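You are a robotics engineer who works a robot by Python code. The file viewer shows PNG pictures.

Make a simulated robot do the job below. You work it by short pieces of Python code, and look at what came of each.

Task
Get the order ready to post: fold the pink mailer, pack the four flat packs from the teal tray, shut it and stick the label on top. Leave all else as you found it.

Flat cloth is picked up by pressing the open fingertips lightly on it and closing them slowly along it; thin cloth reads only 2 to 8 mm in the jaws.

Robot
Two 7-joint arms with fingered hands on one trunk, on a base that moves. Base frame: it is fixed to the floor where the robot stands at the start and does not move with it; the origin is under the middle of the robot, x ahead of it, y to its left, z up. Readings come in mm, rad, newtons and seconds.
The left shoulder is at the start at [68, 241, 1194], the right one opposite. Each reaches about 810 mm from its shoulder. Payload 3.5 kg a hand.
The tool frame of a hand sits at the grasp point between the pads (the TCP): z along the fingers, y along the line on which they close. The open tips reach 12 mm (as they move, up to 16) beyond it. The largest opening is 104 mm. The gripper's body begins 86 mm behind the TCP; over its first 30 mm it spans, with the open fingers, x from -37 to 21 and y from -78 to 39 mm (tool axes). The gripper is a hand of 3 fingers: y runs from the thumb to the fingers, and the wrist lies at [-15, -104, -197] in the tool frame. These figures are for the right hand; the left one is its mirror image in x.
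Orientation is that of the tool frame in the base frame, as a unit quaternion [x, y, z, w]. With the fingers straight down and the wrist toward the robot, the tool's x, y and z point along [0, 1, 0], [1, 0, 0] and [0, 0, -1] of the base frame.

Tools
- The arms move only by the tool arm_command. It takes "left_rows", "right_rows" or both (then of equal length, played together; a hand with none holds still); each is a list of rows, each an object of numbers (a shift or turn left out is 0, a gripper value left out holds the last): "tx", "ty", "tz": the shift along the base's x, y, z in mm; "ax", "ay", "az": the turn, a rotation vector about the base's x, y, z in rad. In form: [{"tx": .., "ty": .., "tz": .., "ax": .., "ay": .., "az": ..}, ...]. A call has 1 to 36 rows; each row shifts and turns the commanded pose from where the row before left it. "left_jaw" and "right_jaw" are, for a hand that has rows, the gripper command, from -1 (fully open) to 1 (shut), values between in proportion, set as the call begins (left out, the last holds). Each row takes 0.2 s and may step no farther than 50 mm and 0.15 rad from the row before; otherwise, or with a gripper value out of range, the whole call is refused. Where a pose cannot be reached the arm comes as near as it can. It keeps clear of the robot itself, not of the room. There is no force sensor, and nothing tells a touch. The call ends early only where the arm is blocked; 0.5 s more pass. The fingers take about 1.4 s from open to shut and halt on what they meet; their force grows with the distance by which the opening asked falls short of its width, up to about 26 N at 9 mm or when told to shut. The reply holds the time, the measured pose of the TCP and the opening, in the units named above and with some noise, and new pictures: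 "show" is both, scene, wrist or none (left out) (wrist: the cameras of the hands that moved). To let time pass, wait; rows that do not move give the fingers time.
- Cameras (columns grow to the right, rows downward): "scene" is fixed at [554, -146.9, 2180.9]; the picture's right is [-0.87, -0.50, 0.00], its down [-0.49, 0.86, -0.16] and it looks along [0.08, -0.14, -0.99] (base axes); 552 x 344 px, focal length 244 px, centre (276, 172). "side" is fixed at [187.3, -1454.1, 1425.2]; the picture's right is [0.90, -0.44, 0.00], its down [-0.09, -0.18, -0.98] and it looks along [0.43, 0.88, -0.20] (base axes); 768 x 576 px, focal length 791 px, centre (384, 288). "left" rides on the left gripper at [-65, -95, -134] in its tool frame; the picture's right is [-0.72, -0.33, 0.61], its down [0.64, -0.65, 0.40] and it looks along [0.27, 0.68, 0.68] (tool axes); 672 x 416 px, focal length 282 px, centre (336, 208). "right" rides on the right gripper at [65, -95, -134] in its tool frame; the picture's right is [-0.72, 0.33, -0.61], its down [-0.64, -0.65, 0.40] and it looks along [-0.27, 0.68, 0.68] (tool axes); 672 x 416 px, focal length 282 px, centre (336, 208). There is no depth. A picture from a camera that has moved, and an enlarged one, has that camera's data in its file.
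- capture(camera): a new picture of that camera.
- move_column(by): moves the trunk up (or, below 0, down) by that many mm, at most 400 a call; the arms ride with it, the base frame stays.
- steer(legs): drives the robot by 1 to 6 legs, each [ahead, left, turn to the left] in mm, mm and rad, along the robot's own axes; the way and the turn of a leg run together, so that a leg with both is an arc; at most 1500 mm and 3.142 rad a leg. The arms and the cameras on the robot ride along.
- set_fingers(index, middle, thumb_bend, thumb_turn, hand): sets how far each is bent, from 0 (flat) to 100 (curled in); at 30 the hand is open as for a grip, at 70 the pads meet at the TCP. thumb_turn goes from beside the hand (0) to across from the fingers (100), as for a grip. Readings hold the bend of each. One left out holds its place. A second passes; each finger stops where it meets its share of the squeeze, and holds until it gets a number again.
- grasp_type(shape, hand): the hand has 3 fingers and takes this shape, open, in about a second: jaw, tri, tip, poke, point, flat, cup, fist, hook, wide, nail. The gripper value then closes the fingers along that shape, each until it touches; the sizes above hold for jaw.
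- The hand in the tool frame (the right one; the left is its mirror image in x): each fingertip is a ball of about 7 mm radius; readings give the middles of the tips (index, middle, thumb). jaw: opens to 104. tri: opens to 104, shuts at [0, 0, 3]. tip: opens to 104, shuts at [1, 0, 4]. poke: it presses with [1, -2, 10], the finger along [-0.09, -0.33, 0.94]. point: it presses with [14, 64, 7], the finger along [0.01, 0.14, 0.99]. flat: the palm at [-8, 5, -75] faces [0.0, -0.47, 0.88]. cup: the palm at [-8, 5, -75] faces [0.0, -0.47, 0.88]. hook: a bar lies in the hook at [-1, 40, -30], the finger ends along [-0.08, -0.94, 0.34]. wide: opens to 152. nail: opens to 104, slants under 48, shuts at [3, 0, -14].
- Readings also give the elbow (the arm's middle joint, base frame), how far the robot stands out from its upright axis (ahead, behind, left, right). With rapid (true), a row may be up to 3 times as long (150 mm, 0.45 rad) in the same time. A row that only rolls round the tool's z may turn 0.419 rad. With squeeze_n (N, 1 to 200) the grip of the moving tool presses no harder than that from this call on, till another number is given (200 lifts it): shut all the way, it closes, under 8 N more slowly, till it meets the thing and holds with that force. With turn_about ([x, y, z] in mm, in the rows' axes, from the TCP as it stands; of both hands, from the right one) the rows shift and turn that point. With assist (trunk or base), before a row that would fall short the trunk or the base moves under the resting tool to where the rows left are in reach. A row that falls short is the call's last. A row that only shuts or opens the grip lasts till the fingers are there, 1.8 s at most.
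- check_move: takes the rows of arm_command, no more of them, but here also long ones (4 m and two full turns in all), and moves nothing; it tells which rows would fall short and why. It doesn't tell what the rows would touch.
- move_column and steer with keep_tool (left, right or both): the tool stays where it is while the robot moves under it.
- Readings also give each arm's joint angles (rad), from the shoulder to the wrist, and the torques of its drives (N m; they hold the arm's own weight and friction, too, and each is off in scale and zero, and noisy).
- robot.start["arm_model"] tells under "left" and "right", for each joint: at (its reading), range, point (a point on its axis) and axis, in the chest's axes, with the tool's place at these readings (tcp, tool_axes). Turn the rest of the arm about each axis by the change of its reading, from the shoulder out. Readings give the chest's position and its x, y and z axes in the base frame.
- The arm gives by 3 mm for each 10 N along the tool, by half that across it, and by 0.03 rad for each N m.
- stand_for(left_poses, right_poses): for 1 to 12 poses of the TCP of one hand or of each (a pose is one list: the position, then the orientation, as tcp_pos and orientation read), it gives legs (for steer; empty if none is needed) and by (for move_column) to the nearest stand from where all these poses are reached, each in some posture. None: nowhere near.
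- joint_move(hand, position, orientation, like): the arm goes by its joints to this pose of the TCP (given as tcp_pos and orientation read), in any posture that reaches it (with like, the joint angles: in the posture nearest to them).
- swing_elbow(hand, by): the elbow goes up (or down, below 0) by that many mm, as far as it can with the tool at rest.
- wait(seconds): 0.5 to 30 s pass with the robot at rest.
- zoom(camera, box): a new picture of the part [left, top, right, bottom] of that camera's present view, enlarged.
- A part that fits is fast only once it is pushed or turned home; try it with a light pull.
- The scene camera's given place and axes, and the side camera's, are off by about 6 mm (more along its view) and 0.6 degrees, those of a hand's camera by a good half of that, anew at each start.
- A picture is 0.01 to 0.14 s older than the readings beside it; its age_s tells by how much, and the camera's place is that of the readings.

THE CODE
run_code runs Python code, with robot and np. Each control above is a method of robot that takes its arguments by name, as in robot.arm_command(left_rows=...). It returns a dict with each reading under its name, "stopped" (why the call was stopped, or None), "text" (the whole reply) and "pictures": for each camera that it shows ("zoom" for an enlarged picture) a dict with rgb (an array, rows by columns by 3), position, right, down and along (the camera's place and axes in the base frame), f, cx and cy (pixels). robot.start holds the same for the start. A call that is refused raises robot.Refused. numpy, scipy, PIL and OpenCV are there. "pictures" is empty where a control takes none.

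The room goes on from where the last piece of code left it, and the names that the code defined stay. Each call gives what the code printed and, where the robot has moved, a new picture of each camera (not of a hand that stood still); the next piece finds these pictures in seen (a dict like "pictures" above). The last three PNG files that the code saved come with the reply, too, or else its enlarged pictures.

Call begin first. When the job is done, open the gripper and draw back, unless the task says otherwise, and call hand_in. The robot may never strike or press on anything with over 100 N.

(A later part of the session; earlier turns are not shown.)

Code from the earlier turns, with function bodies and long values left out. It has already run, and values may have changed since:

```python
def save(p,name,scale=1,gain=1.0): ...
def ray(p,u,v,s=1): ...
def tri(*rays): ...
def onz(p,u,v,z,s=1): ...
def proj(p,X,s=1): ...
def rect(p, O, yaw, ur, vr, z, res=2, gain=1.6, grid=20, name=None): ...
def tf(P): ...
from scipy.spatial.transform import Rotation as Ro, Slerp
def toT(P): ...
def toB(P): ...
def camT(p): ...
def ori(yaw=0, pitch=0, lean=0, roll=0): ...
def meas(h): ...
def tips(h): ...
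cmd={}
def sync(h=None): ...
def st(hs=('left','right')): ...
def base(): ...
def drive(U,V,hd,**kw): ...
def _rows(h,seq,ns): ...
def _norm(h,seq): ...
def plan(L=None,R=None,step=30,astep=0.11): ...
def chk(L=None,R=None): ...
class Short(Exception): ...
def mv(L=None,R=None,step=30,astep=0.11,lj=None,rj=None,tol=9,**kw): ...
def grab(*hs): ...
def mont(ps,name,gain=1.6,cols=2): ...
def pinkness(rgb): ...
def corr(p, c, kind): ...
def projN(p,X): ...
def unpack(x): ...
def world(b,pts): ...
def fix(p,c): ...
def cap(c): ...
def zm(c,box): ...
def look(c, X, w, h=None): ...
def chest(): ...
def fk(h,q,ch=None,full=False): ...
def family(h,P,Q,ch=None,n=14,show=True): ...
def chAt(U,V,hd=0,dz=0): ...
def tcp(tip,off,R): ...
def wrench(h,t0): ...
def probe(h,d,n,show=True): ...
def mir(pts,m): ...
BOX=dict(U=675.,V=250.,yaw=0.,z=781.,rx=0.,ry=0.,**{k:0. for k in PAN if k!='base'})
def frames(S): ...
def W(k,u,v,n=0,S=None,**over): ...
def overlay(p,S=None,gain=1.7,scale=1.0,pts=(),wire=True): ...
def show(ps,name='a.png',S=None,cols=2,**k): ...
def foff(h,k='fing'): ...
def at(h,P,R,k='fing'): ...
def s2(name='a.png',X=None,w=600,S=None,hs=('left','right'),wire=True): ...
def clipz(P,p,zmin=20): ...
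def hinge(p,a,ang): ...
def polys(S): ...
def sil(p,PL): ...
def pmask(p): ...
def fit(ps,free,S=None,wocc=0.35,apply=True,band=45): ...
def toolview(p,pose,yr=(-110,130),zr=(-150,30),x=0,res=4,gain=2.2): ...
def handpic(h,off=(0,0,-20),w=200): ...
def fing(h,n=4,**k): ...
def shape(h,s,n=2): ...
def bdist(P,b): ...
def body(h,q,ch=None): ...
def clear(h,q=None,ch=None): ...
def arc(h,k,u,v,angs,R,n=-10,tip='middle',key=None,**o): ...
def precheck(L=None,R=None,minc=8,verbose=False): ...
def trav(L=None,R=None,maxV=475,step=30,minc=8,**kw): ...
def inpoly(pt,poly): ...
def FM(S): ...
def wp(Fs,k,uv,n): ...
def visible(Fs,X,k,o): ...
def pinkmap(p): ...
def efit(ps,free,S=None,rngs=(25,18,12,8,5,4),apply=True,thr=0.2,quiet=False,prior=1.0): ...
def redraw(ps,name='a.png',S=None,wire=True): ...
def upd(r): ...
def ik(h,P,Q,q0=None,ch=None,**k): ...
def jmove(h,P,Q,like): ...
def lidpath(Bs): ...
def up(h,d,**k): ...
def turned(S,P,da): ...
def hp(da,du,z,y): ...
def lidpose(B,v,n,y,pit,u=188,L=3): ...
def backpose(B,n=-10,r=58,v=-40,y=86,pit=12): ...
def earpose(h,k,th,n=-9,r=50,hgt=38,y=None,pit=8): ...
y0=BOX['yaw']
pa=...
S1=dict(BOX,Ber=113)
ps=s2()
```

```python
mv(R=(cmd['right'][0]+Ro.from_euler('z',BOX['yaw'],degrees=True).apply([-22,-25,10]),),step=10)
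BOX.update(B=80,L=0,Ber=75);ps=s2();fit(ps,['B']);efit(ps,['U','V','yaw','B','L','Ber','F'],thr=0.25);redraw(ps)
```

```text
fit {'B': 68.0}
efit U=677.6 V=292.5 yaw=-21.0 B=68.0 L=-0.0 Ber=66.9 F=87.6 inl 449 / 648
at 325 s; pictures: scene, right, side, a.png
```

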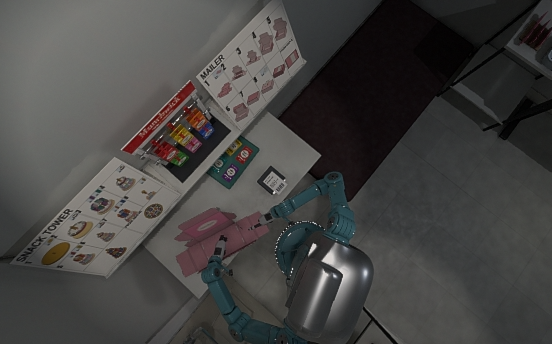

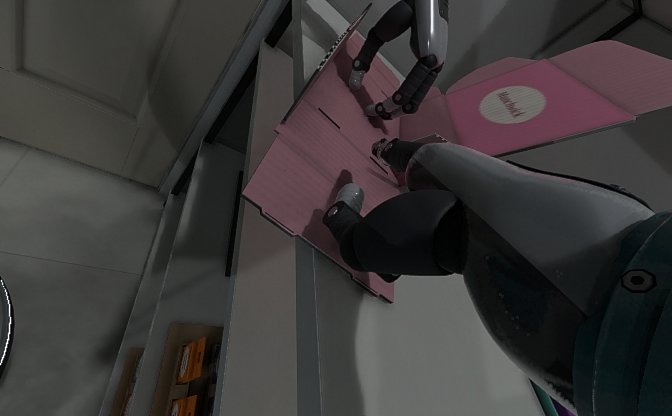

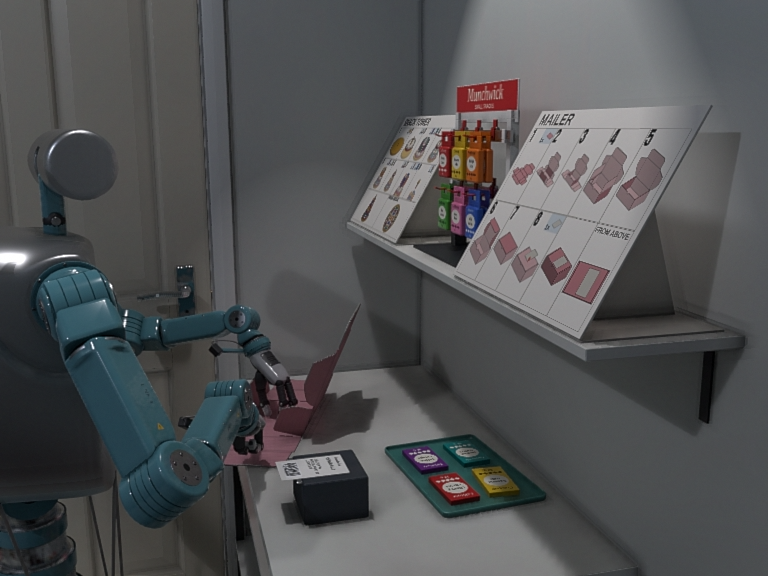

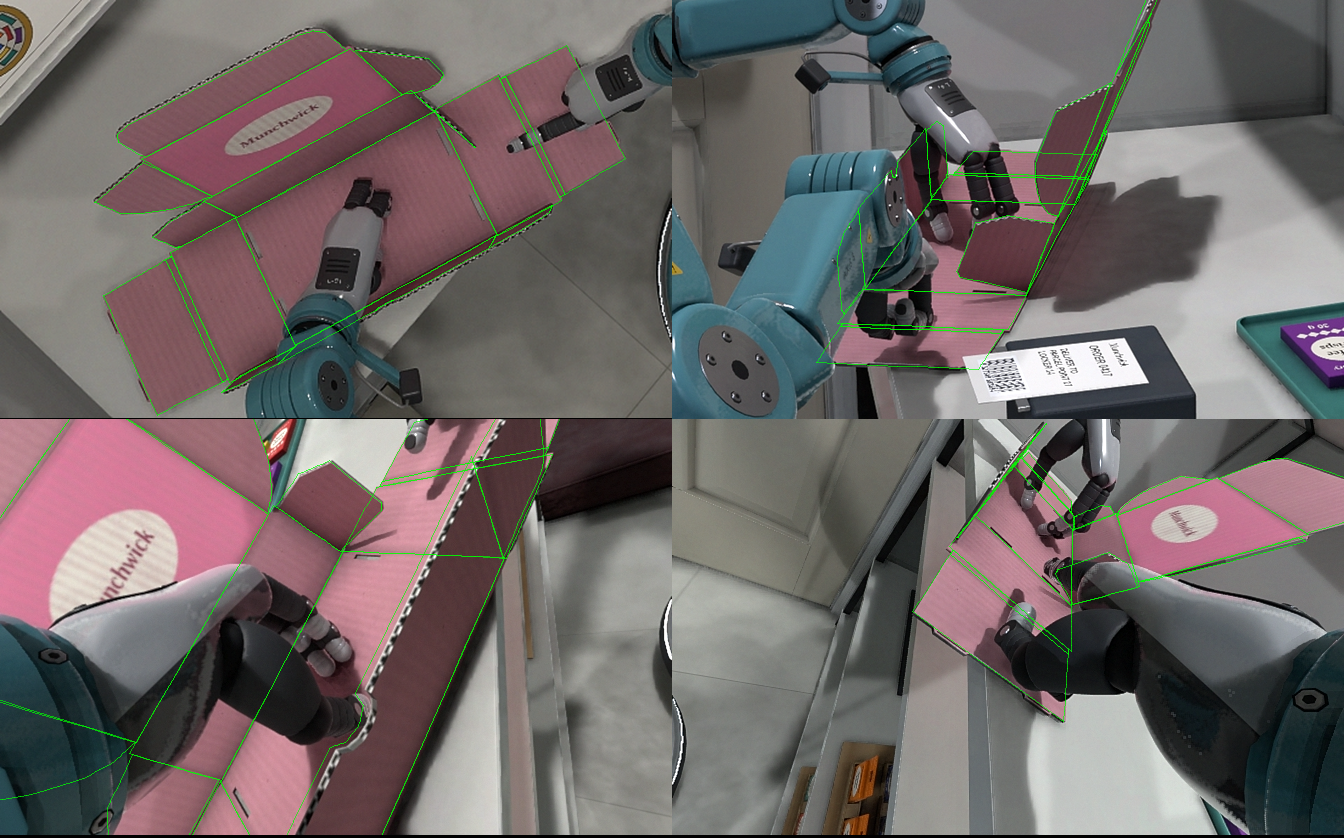

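```python
def bk(B,n=-9,u=150,v=-60,y=85,pit=10): return at('right',W('B',u,v,n,B=B),ori(y,pit),'index')
p0=at('right',W('base',120,-190,75),ori(75,6),'index')
precheck(R=[p0,bk(68,-24,v=-130),bk(68,-20)],verbose=True,minc=-30)
mv(R=[(cmd['right'][0]+[0,-20,35],),p0,bk(68,-24,v=-130,pit=8),bk(68,-20)],step=20)
mv(R=[bk(B) for B in(72,80,88,94)],step=8)
S1=dict(BOX,B=92);ps=s2('b.png',S=S1);efit(ps,['B','L'],S=S1,thr=0.25,apply=False)
mv(R=[bk(B,-14) for B in(85,76,68)],step=10)
BOX.update(B=82);ps=s2();efit(ps,['U','V','yaw','B','L','Ber','F'],thr=0.25);redraw(ps)
```

```text
right min clear (32, 'printer', 'wrist') margin 18 end elbow [ 565. -221.  983.] [ 56.  28. -49.  75.  82. -58. -47.]
efit B=95.6 L=-5.8 inl 422 / 536
efit U=677.9 V=292.1 yaw=-21.0 B=79.9 L=-1.2 Ber=67.7 F=87.3 inl 417 / 548
at 333 s; pictures: scene, right, side, b.png, a.png
```

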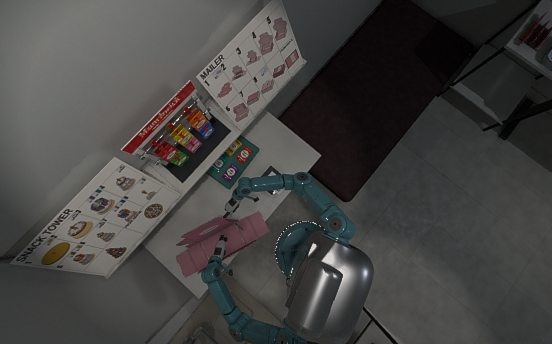

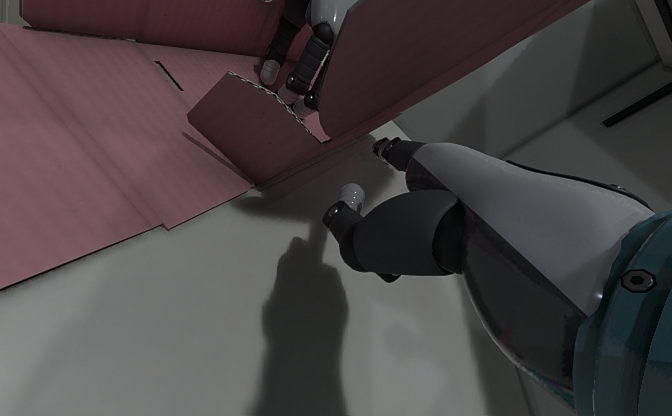

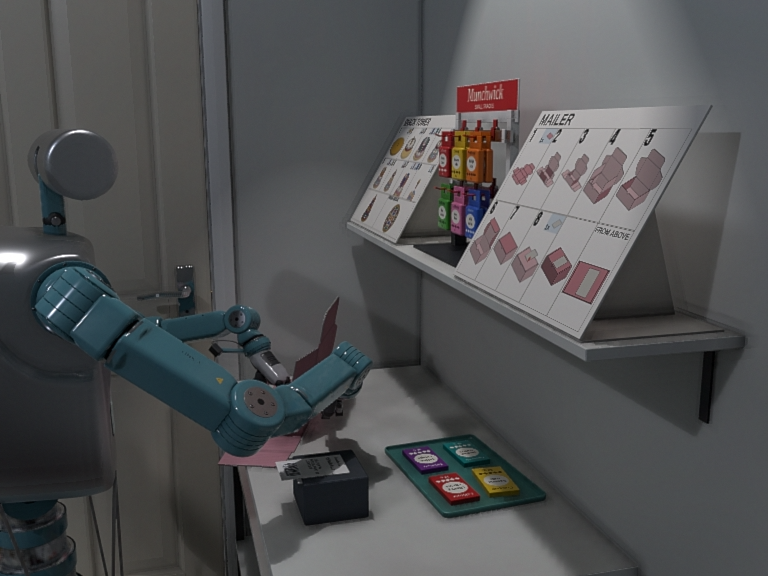

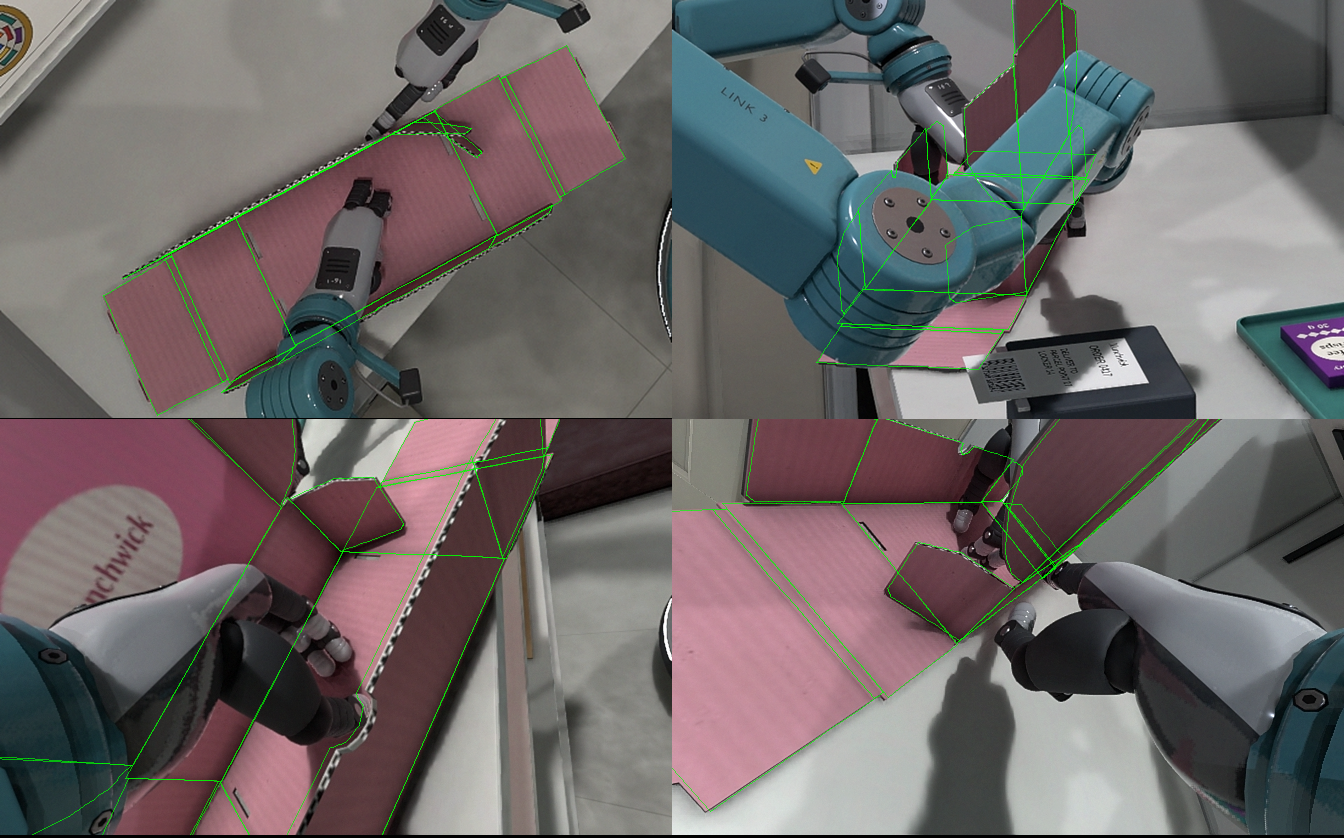

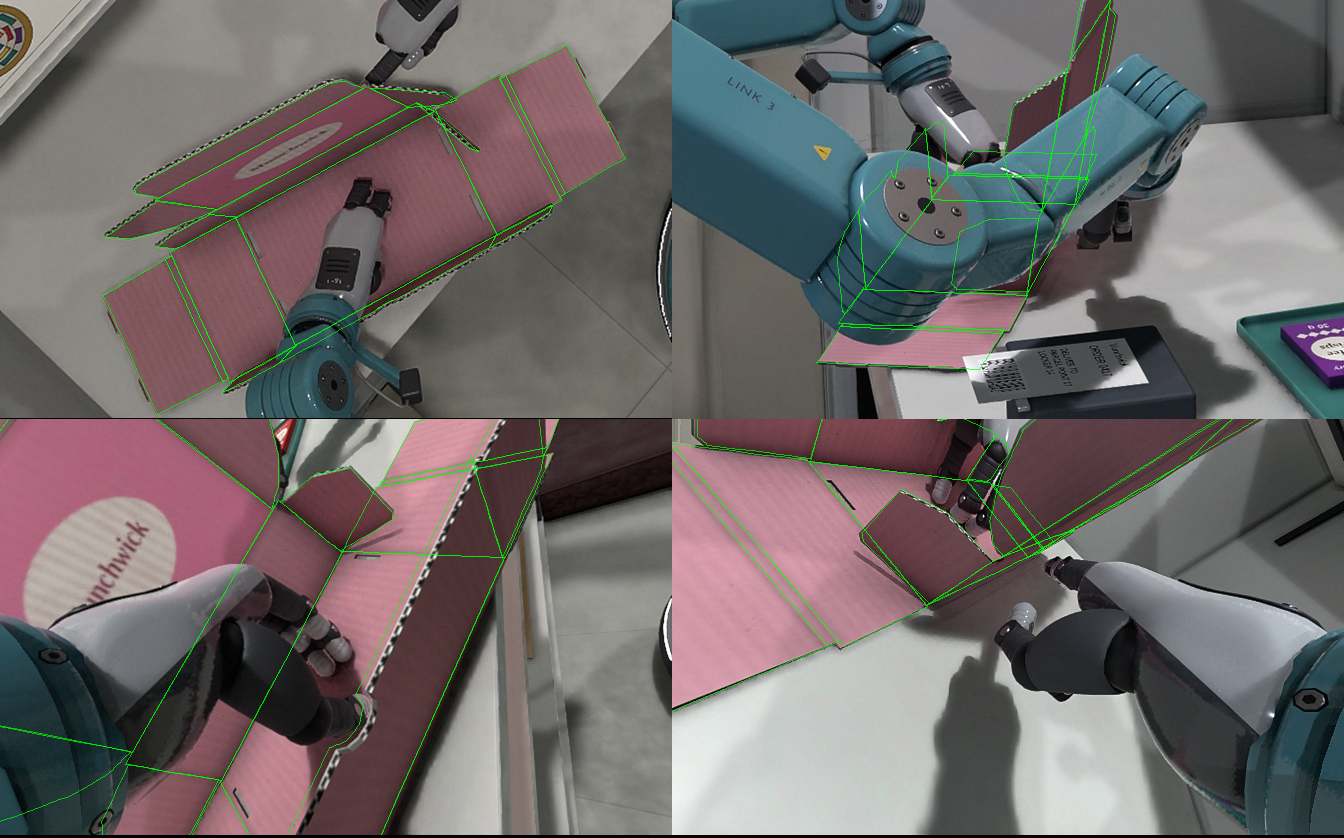

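```python
def bp(h,u,v,z,y,pit=0,tip='index',lean=0): return at(h,W('base',u,v,z),ori(BOX['yaw']+y,pit,lean),tip)
pa=[bp('right',115,-130,70,100,6),bp('right',90,-190,60,92,3),bp('right',34,-170,30,88,0)]+[bp('right',32,v,27,88,0) for v in(-135,-110,-90,-80)]
precheck(R=pa,verbose=True)
mv(R=pa[:3],step=20);mv(R=pa[3:],step=8)
S1=dict(BOX,Ber=130);ps=s2('b.png',S=S1);efit(ps,['B','L','Ber'],S=S1,thr=0.25,apply=False)
mv(R=bp('right',30,-150,27,88,0),step=10)
BOX.update(Ber=90);ps=s2();fit(ps,['B']);efit(ps,['U','V','yaw','B','L','Ber','F'],thr=0.25);redraw(ps)
```

```text
right min clear (36, 'printer', 'palm') margin 22 end elbow [ 517. -247.  941.] [ 42.  30. -53. 108.  42. -65.   5.]
efit B=73.5 L=-0.2 Ber=135.4 inl 418 / 612
fit {'B': 71.7}
efit U=677.8 V=292.4 yaw=-21.0 B=71.5 L=0.0 Ber=93.6 F=87.4 inl 486 / 664
at 341 s; pictures: scene, right, side, b.png, a.png
```

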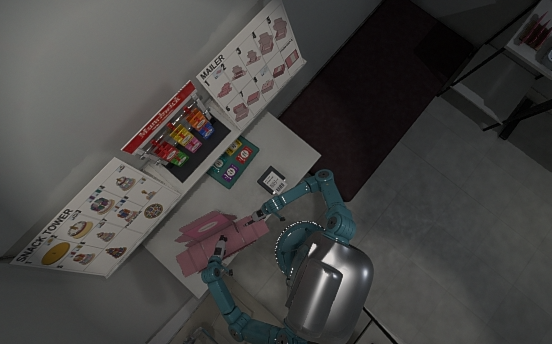

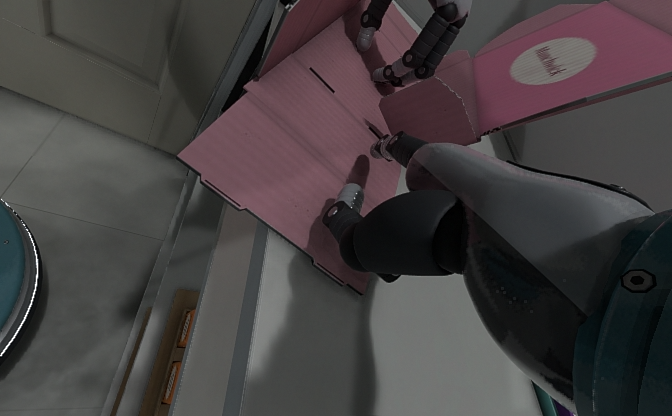

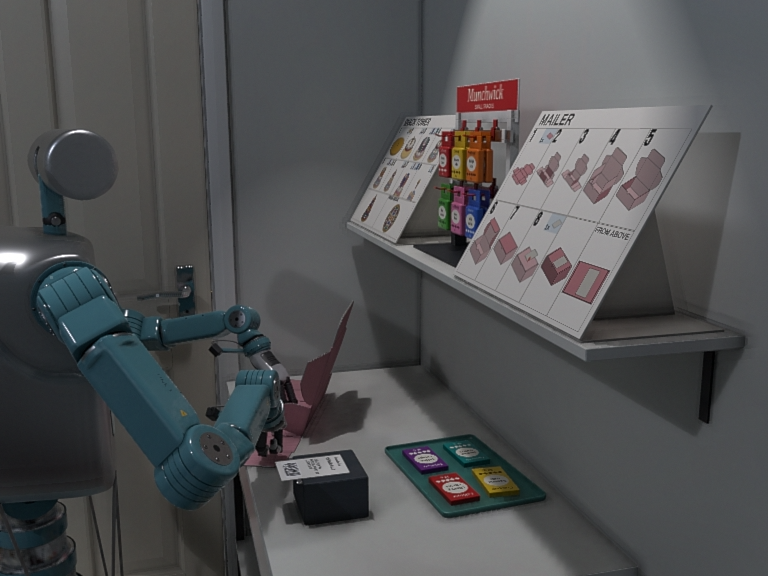

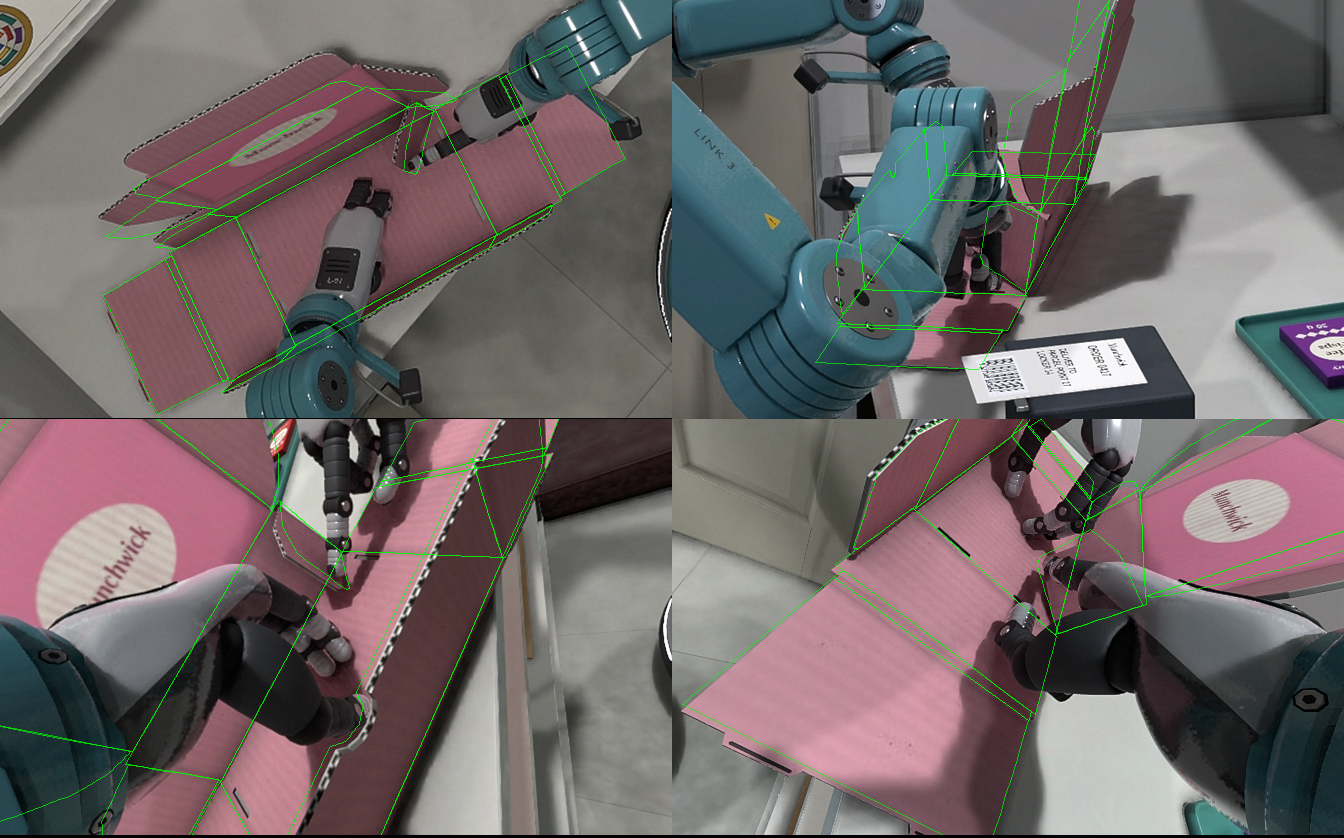

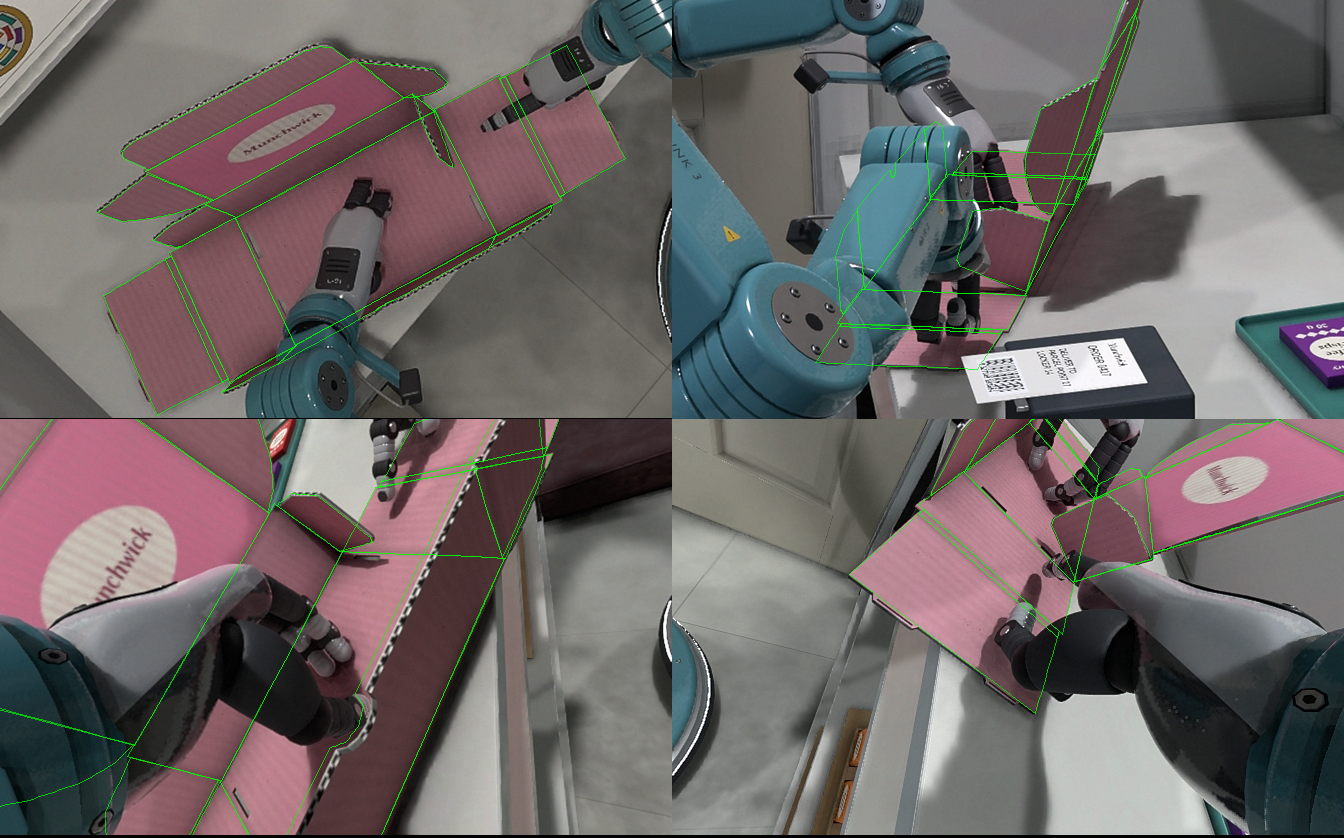

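```python
def tryp(h,pose,ch,name=''):
    o=family(h,*pose,ch,show=False,n=8)
    if not o: print(name,'none');return
    b=max(o,key=lambda x:min(x[2],25)+min(clear(h,x[1],ch)[0],40)/2);c,C=ch
    wr=fk(h,b[1],ch,True)[2][5]
    print(name,'margin %.0f'%b[2],clear(h,b[1],ch),'q',np.degrees(b[1]).round(),'elbow',b[0].round(),'wrist in chest',(C.T@(wr-c)).round())
for U,V,hd in((190,52,15),(110,30,15),(120,60,10)):
    ch=chAt(U,V,hd);print(U,V,hd)
    tryp('right',bp('right',-80,-40,55,62,10),ch,'frontwall')
    tryp('right',bp('right',-85,-160,30,65,0),ch,'ear0')
    tryp('right',bp('right',-30,-80,27,85,0),ch,'ear1')
    tryp('right',bp('right',-45,-245,-16,80,15),ch,'flap0')
    tryp('right',(W('base',0,-95,55),ori(BOX['yaw']+90,10)),ch,'roll')
    tryp('left',(W('base',30,20,10),ori(BOX['yaw']-20,0)),ch,'hold')
```

```text
190 52 15
frontwall margin 27 (96, 'table', 'palm') q [ 19.   4. -60. 117. -17. -80.  35.] elbow [ 386. -139.  864.] wrist in chest [ 224.   -2. -158.]
ear0 margin 7 (73, 'printer', 'elbow') q [ 55.  30. -98. 137.   6. -90.  75.] elbow [ 547. -232.  964.] wrist in chest [ 179.  -93. -153.]
ear1 margin 27 (70, 'table', 'palm') q [ 20.  10. -35. 117.  20. -82.  -6.] elbow [ 411. -174.  869.] wrist in chest [ 320. -109. -133.]
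flap0 margin 16 (54, 'table', 'palm') q [ 26.  62. -81. 128. -25. -33.  66.] elbow [ 442. -391.  999.] wrist in chest [ 188. -250. -257.]
roll margin 27 (89, 'printer', 'fore') q [ 31.   4. -33. 107.  28. -76. -13.] elbow [ 457. -129.  888.] wrist in chest [372. -90. -92.]
hold margin 36 (78, 'table', 'palm') q [ 44.  13. -25.  80.  45. -76. -33.] elbow [371. 404. 930.] wrist in chest [489. 200. -97.]
110 30 15
frontwall margin 26 (96, 'table', 'palm') q [ 31.   3. -56. 105.  -6. -74.  34.] elbow [ 365. -142.  884.] wrist in chest [ 306.   -2. -144.]
ear0 margin 18 (112, 'table', 'palm') q [ 54.  31. -84. 126.  15. -79.  62.] elbow [ 468. -259.  967.] wrist in chest [ 260.  -93. -139.]
ear1 margin 29 (70, 'table', 'palm') q [ 32.   6. -32.  99.  26. -78. -12.] elbow [ 385. -164.  891.] wrist in chest [ 402. -109. -119.]
flap0 margin 26 (54, 'table', 'palm') q [ -8.  22. -14. 118.  40. -48. -30.] elbow [ 220. -300.  882.] wrist in chest [ 269. -249. -243.]
roll margin 28 (112, 'printer', 'fore') q [ 47.   5. -37.  85.  38. -66. -14.] elbow [ 443. -141.  933.] wrist in chest [454. -89. -78.]
hold margin 28 (78, 'table', 'palm') q [ 62.   5. -24.  45.  48. -67. -47.] elbow [365. 361. 997.] wrist in chest [570. 201. -83.]
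120 60 10
frontwall margin 26 (96, 'table', 'palm') q [ 29.   3. -57. 107.  -4. -74.  31.] elbow [ 353. -137.  881.] wrist in chest [ 290.   -0. -147.]
ear0 margin 16 (112, 'table', 'palm') q [ 53.  32. -84. 128.  16. -77.  59.] elbow [ 449. -262.  966.] wrist in chest [ 253.  -95. -141.]
ear1 margin 29 (70, 'table', 'palm') q [ 32.   6. -34. 100.  28. -78. -14.] elbow [ 376. -156.  890.] wrist in chest [ 394.  -98. -120.]
flap0 margin 27 (54, 'table', 'palm') q [ -6.  23. -15. 117.  44. -49. -35.] elbow [ 209. -283.  883.] wrist in chest [ 275. -251. -242.]
roll margin 28 (115, 'printer', 'fore') q [ 47.   5. -40.  86.  41. -66. -16.] elbow [ 436. -135.  933.] wrist in chest [445. -74. -80.]
hold margin 34 (78, 'table', 'palm') q [ 52.  11. -22.  63.  45. -71. -38.] elbow [366. 393. 960.] wrist in chest [536. 225. -89.]
at 341 s; pictures: none, as the robot has not moved
```

```python
mv(R=bp('right',0,-200,120,80,0),step=25)
up('left',24);sync('left')
drive(120,60,10,keep_tool='left');st()
mv(L=(None,),lj=0.45)
def hold(h,u,v,y,z=785,pit=0,pre=812):
    H=W('base',u,v);Rh=ori(BOX['yaw']+y,pit)
    mv(**{h[0].upper():((H[0],H[1],pre),Rh)},tol=14);mv(**{h[0].upper():((H[0],H[1],z),Rh)},step=6,tol=18)
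hold('left',28,-15,-25)
def fw(F,n=-9,r=56,v=-45,y=60,pit=8): return at('right',W('F',-69-r,v,n,F=F),ori(BOX['yaw']+y,pit),'index')
trav(R=[bp('right',-110,-130,120,65,5),fw(87,-35)]);st()
ps=s2();efit(ps,['U','V','yaw','B','L','Ber','F'],thr=0.25);redraw(ps)
```

```text
base [120.3  57.1] 9.996788630225272
left tcp [662.5 290.  809.5] err [0. 0. 0.] rot err 0.0 open 34.4 elbow [342.3 458.3 974.1] q [ 54.  26. -41.  79.  65. -69. -33.]
   tips [[672.9, 267.8, 805.3], [686.0, 277.7, 805.7], [647.3, 309.6, 806.3]] bend [57.0, 57.0, 56.0, 100.0]
right tcp [496.1  -7.1 872.7] err [0. 0. 0.] rot err 0.0 open 50.3 elbow [ 382.8 -354.8  971.4] q [ 34.  48. -42. 144.  43. -80.  25.]
   tips [[542.6, 77.5, 897.5], [500.0, -18.0, 929.4], [498.9, 28.7, 899.6]] bend [1.0, 100.0, 99.0, 87.0]
{'right': ((115, 'table', 'palm'), [384.0, -143.0, 892.0])}
left tcp [699.8 267.6 793.8] err [ 1.3 -0.7  8.8] rot err 0.9 open 27.2 elbow [369.9 423.1 977.2] q [ 57.  18. -43.  68.  60. -64. -31.]
   tips [[708.1, 251.2, 790.9], [721.1, 261.2, 791.7], [687.2, 280.9, 791.4]] bend [63.0, 60.0, 60.0, 100.0]
right tcp [498.9 221.4 797.1] err [ 0.5 -0.6  0.1] rot err 0.3 open 50.3 elbow [ 384.5 -143.5  892.4] q [ 37.   5. -69. 109.  -3. -81.  45.]
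   tips [[562.1, 288.5, 835.0], [493.8, 204.9, 852.3], [507.7, 252.7, 828.0]] bend [1.0, 100.0, 99.0, 87.0]
efit U=678.1 V=292.2 yaw=-20.9 B=69.5 L=0.0 Ber=94.5 F=86.8 inl 481 / 664
at 354 s; pictures: scene, right, left, side, a.png
```

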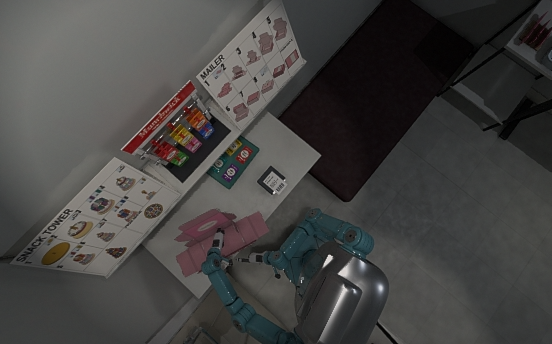

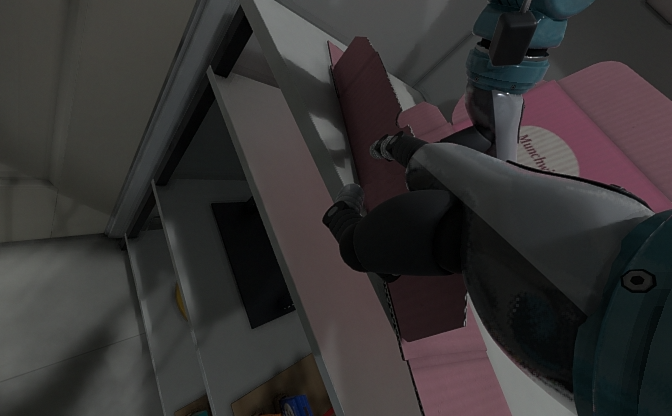

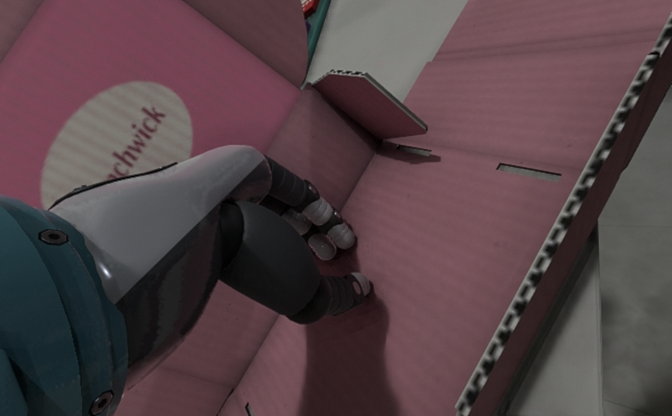

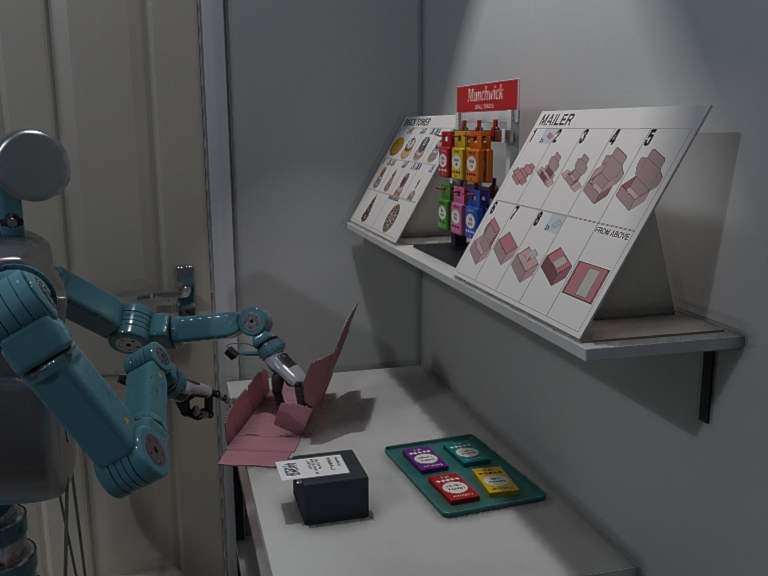

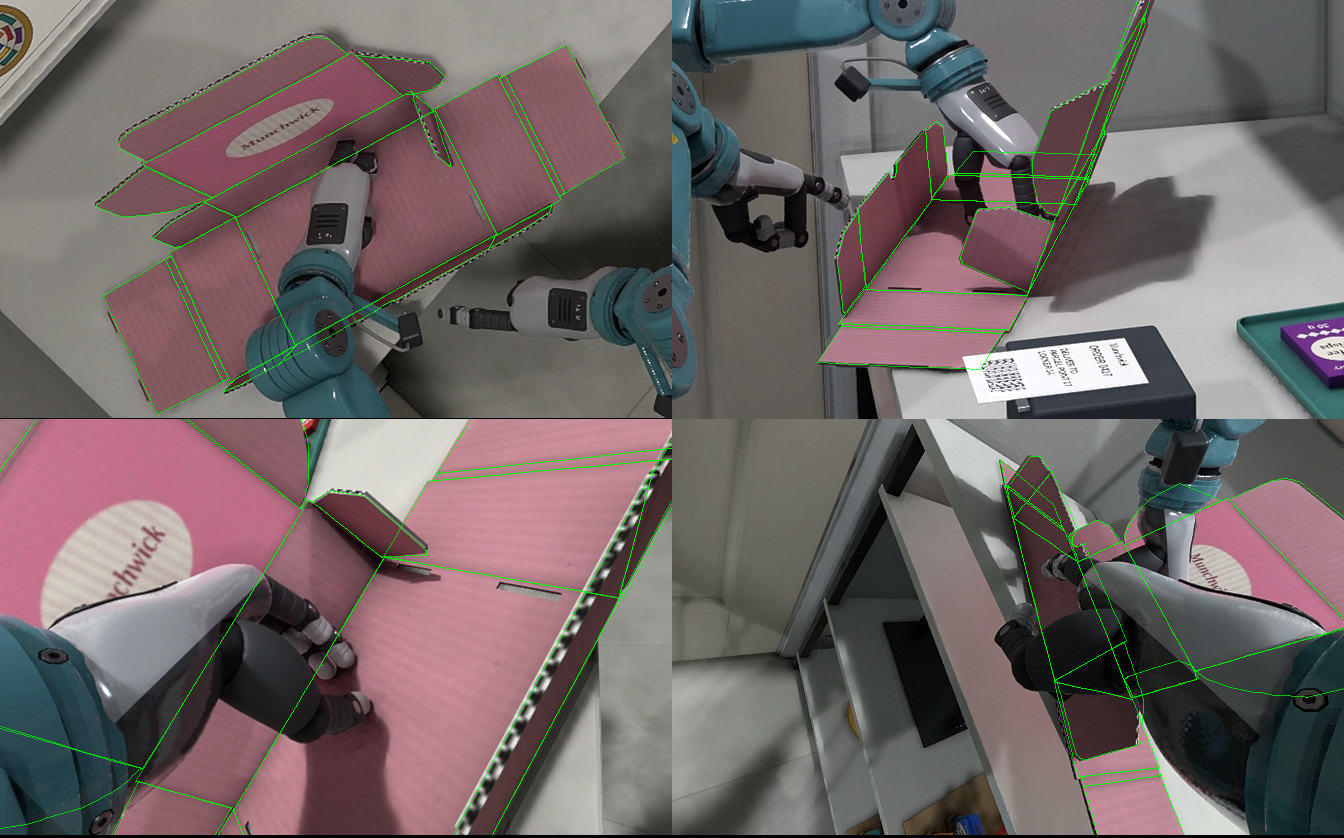

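```python
mv(R=[fw(F) for F in(87,98,110,120,130,136,141)],step=8,tol=14);st(['right'])
S1=dict(BOX,F=135);ps=s2('b.png',S=S1);efit(ps,['U','V','yaw','F'],S=S1,thr=0.25,apply=False)
mv(R=[fw(F,-14) for F in(125,110,95,80)],step=12)
BOX.update(F=95);ps=s2();efit(ps,['U','V','yaw','B','F'],thr=0.25);redraw(ps)
```

```text
right tcp [568.2 195.8 789.2] err [-1.4  1.3  4. ] rot err 1.0 open 56.3 elbow [ 408.3 -168.4  910.7] q [ 41.  11. -62. 103.   6. -71.  39.]
   tips [[636.1, 262.8, 834.5], [562.6, 178.9, 844.3], [576.3, 227.0, 820.4]] bend [0.0, 100.0, 99.0, 87.0]
efit U=678.3 V=292.1 yaw=-21.0 F=134.4 inl 463 / 704
efit U=678.4 V=291.9 yaw=-20.9 B=69.6 F=94.3 inl 412 / 656
at 359 s; pictures: scene, right, side, b.png, a.png
```

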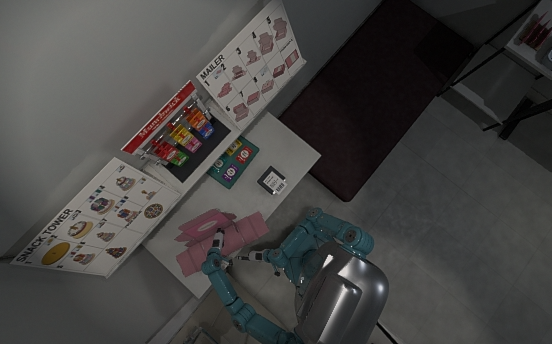

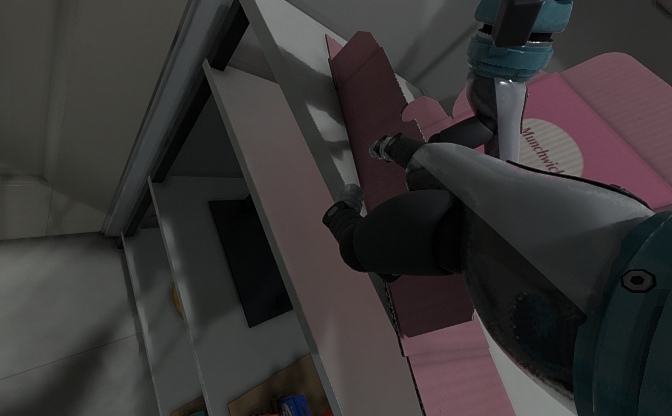

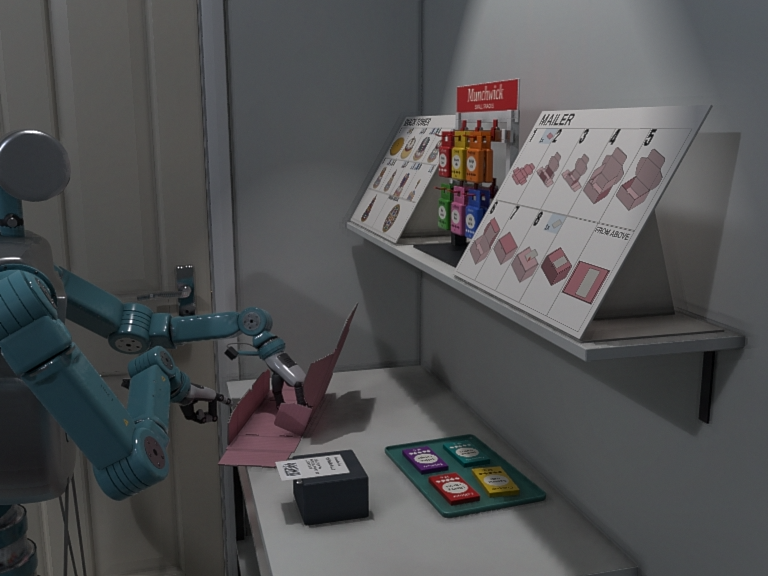

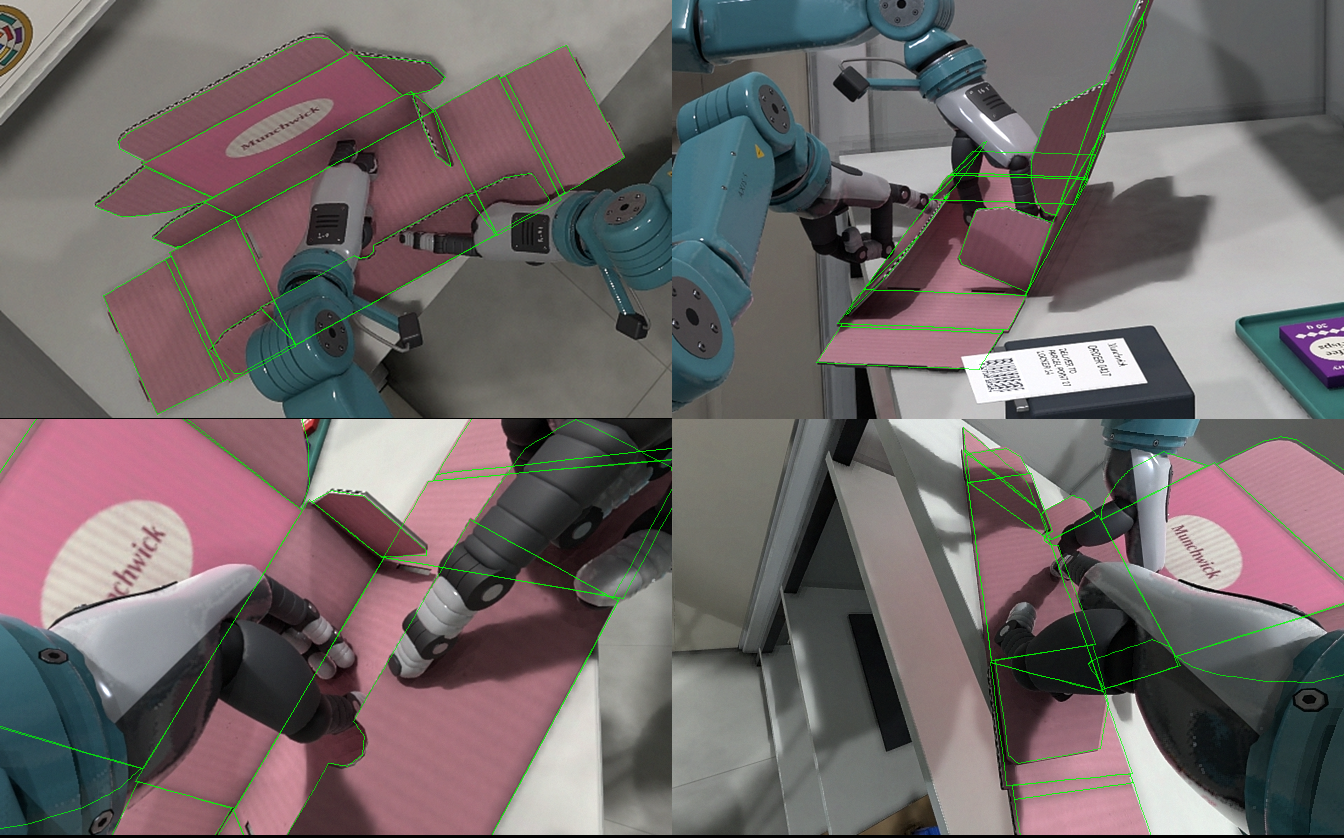

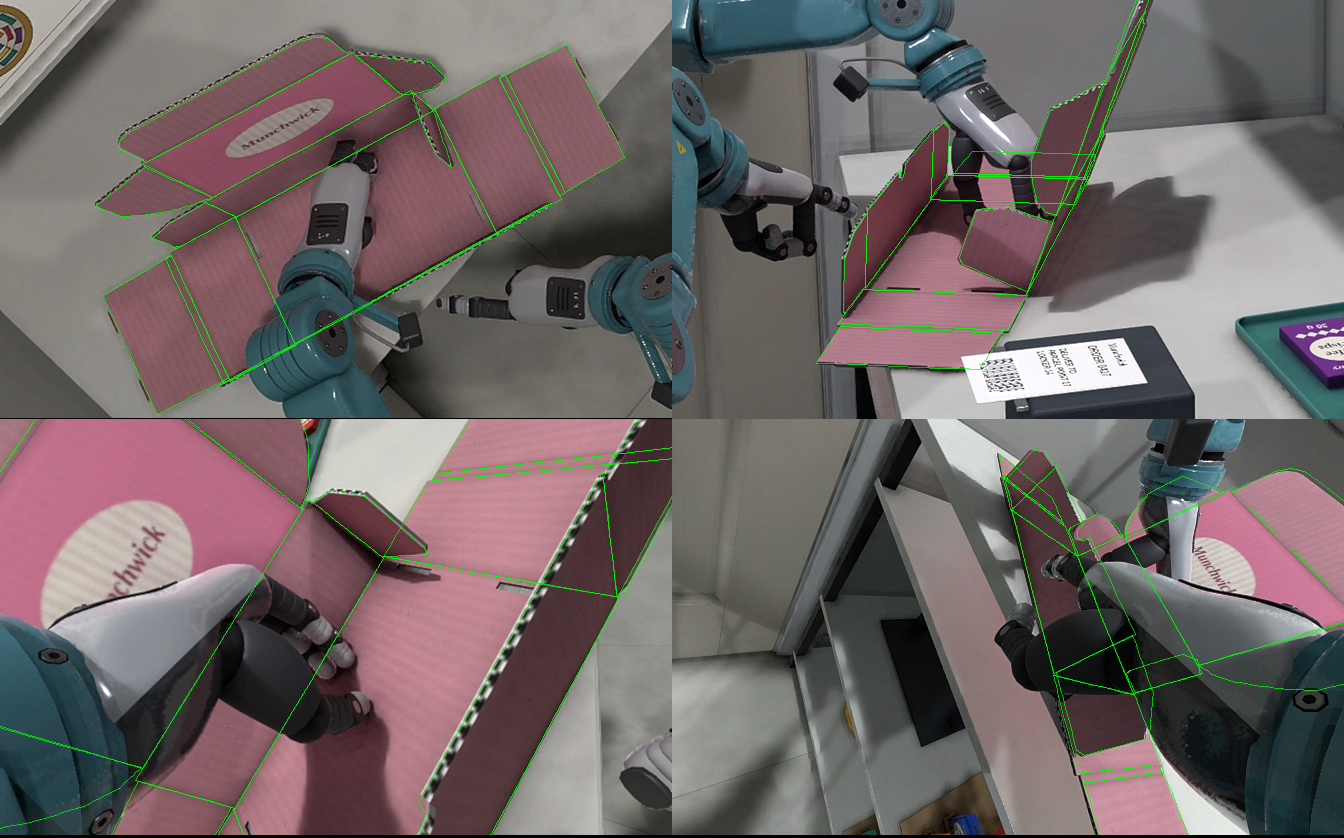

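```python
def ear_arc(h,s,m,ths,r=43,z=28,y=None):
    # s=+1 back, -1 front; m=+1 left, -1 right; ball centre beside the ear's outer face
    out=[]
    for t in ths:
        a=np.radians(t);u=s*(69-r*np.sin(a)+9*np.cos(a));v=m*(110.5+r*np.cos(a)+9*np.sin(a))
        out.append(bp(h,u,v,z,y(t),0))
    return out
pa=[bp('right',-100,-150,34,62,3)]+ear_arc('right',-1,-1,range(0,91,15),y=lambda t:np.interp(t,[0,90],[62,84]))+[bp('right',-28,v,27,86,0) for v in(-105,-90,-77)]
precheck(R=pa,verbose=True)
mv(R=pa[:1],step=20);mv(R=pa[1:],step=8)
S1=dict(BOX,Fer=130,F=88);ps=s2('b.png',S=S1);efit(ps,['F','Fer'],S=S1,thr=0.25,apply=False)
mv(R=bp('right',-28,-150,27,86,0),step=10)
BOX.update(Fer=90,F=88);ps=s2();efit(ps,['U','V','yaw','B','Fer','F'],thr=0.25);redraw(ps)
```

```text
right min clear (71, 'table', 'palm') margin 16 end elbow [ 454. -219.  955.] [ 52.  22. -62.  98.  43. -63.   6.]
efit F=108.1 Fer=151.7 inl 43 / 105
efit U=699.7 V=317.1 yaw=-19.3 B=70.4 Fer=53.7 F=84.6 inl 100 / 218
at 369 s; pictures: scene, right, side, b.png, a.png
```

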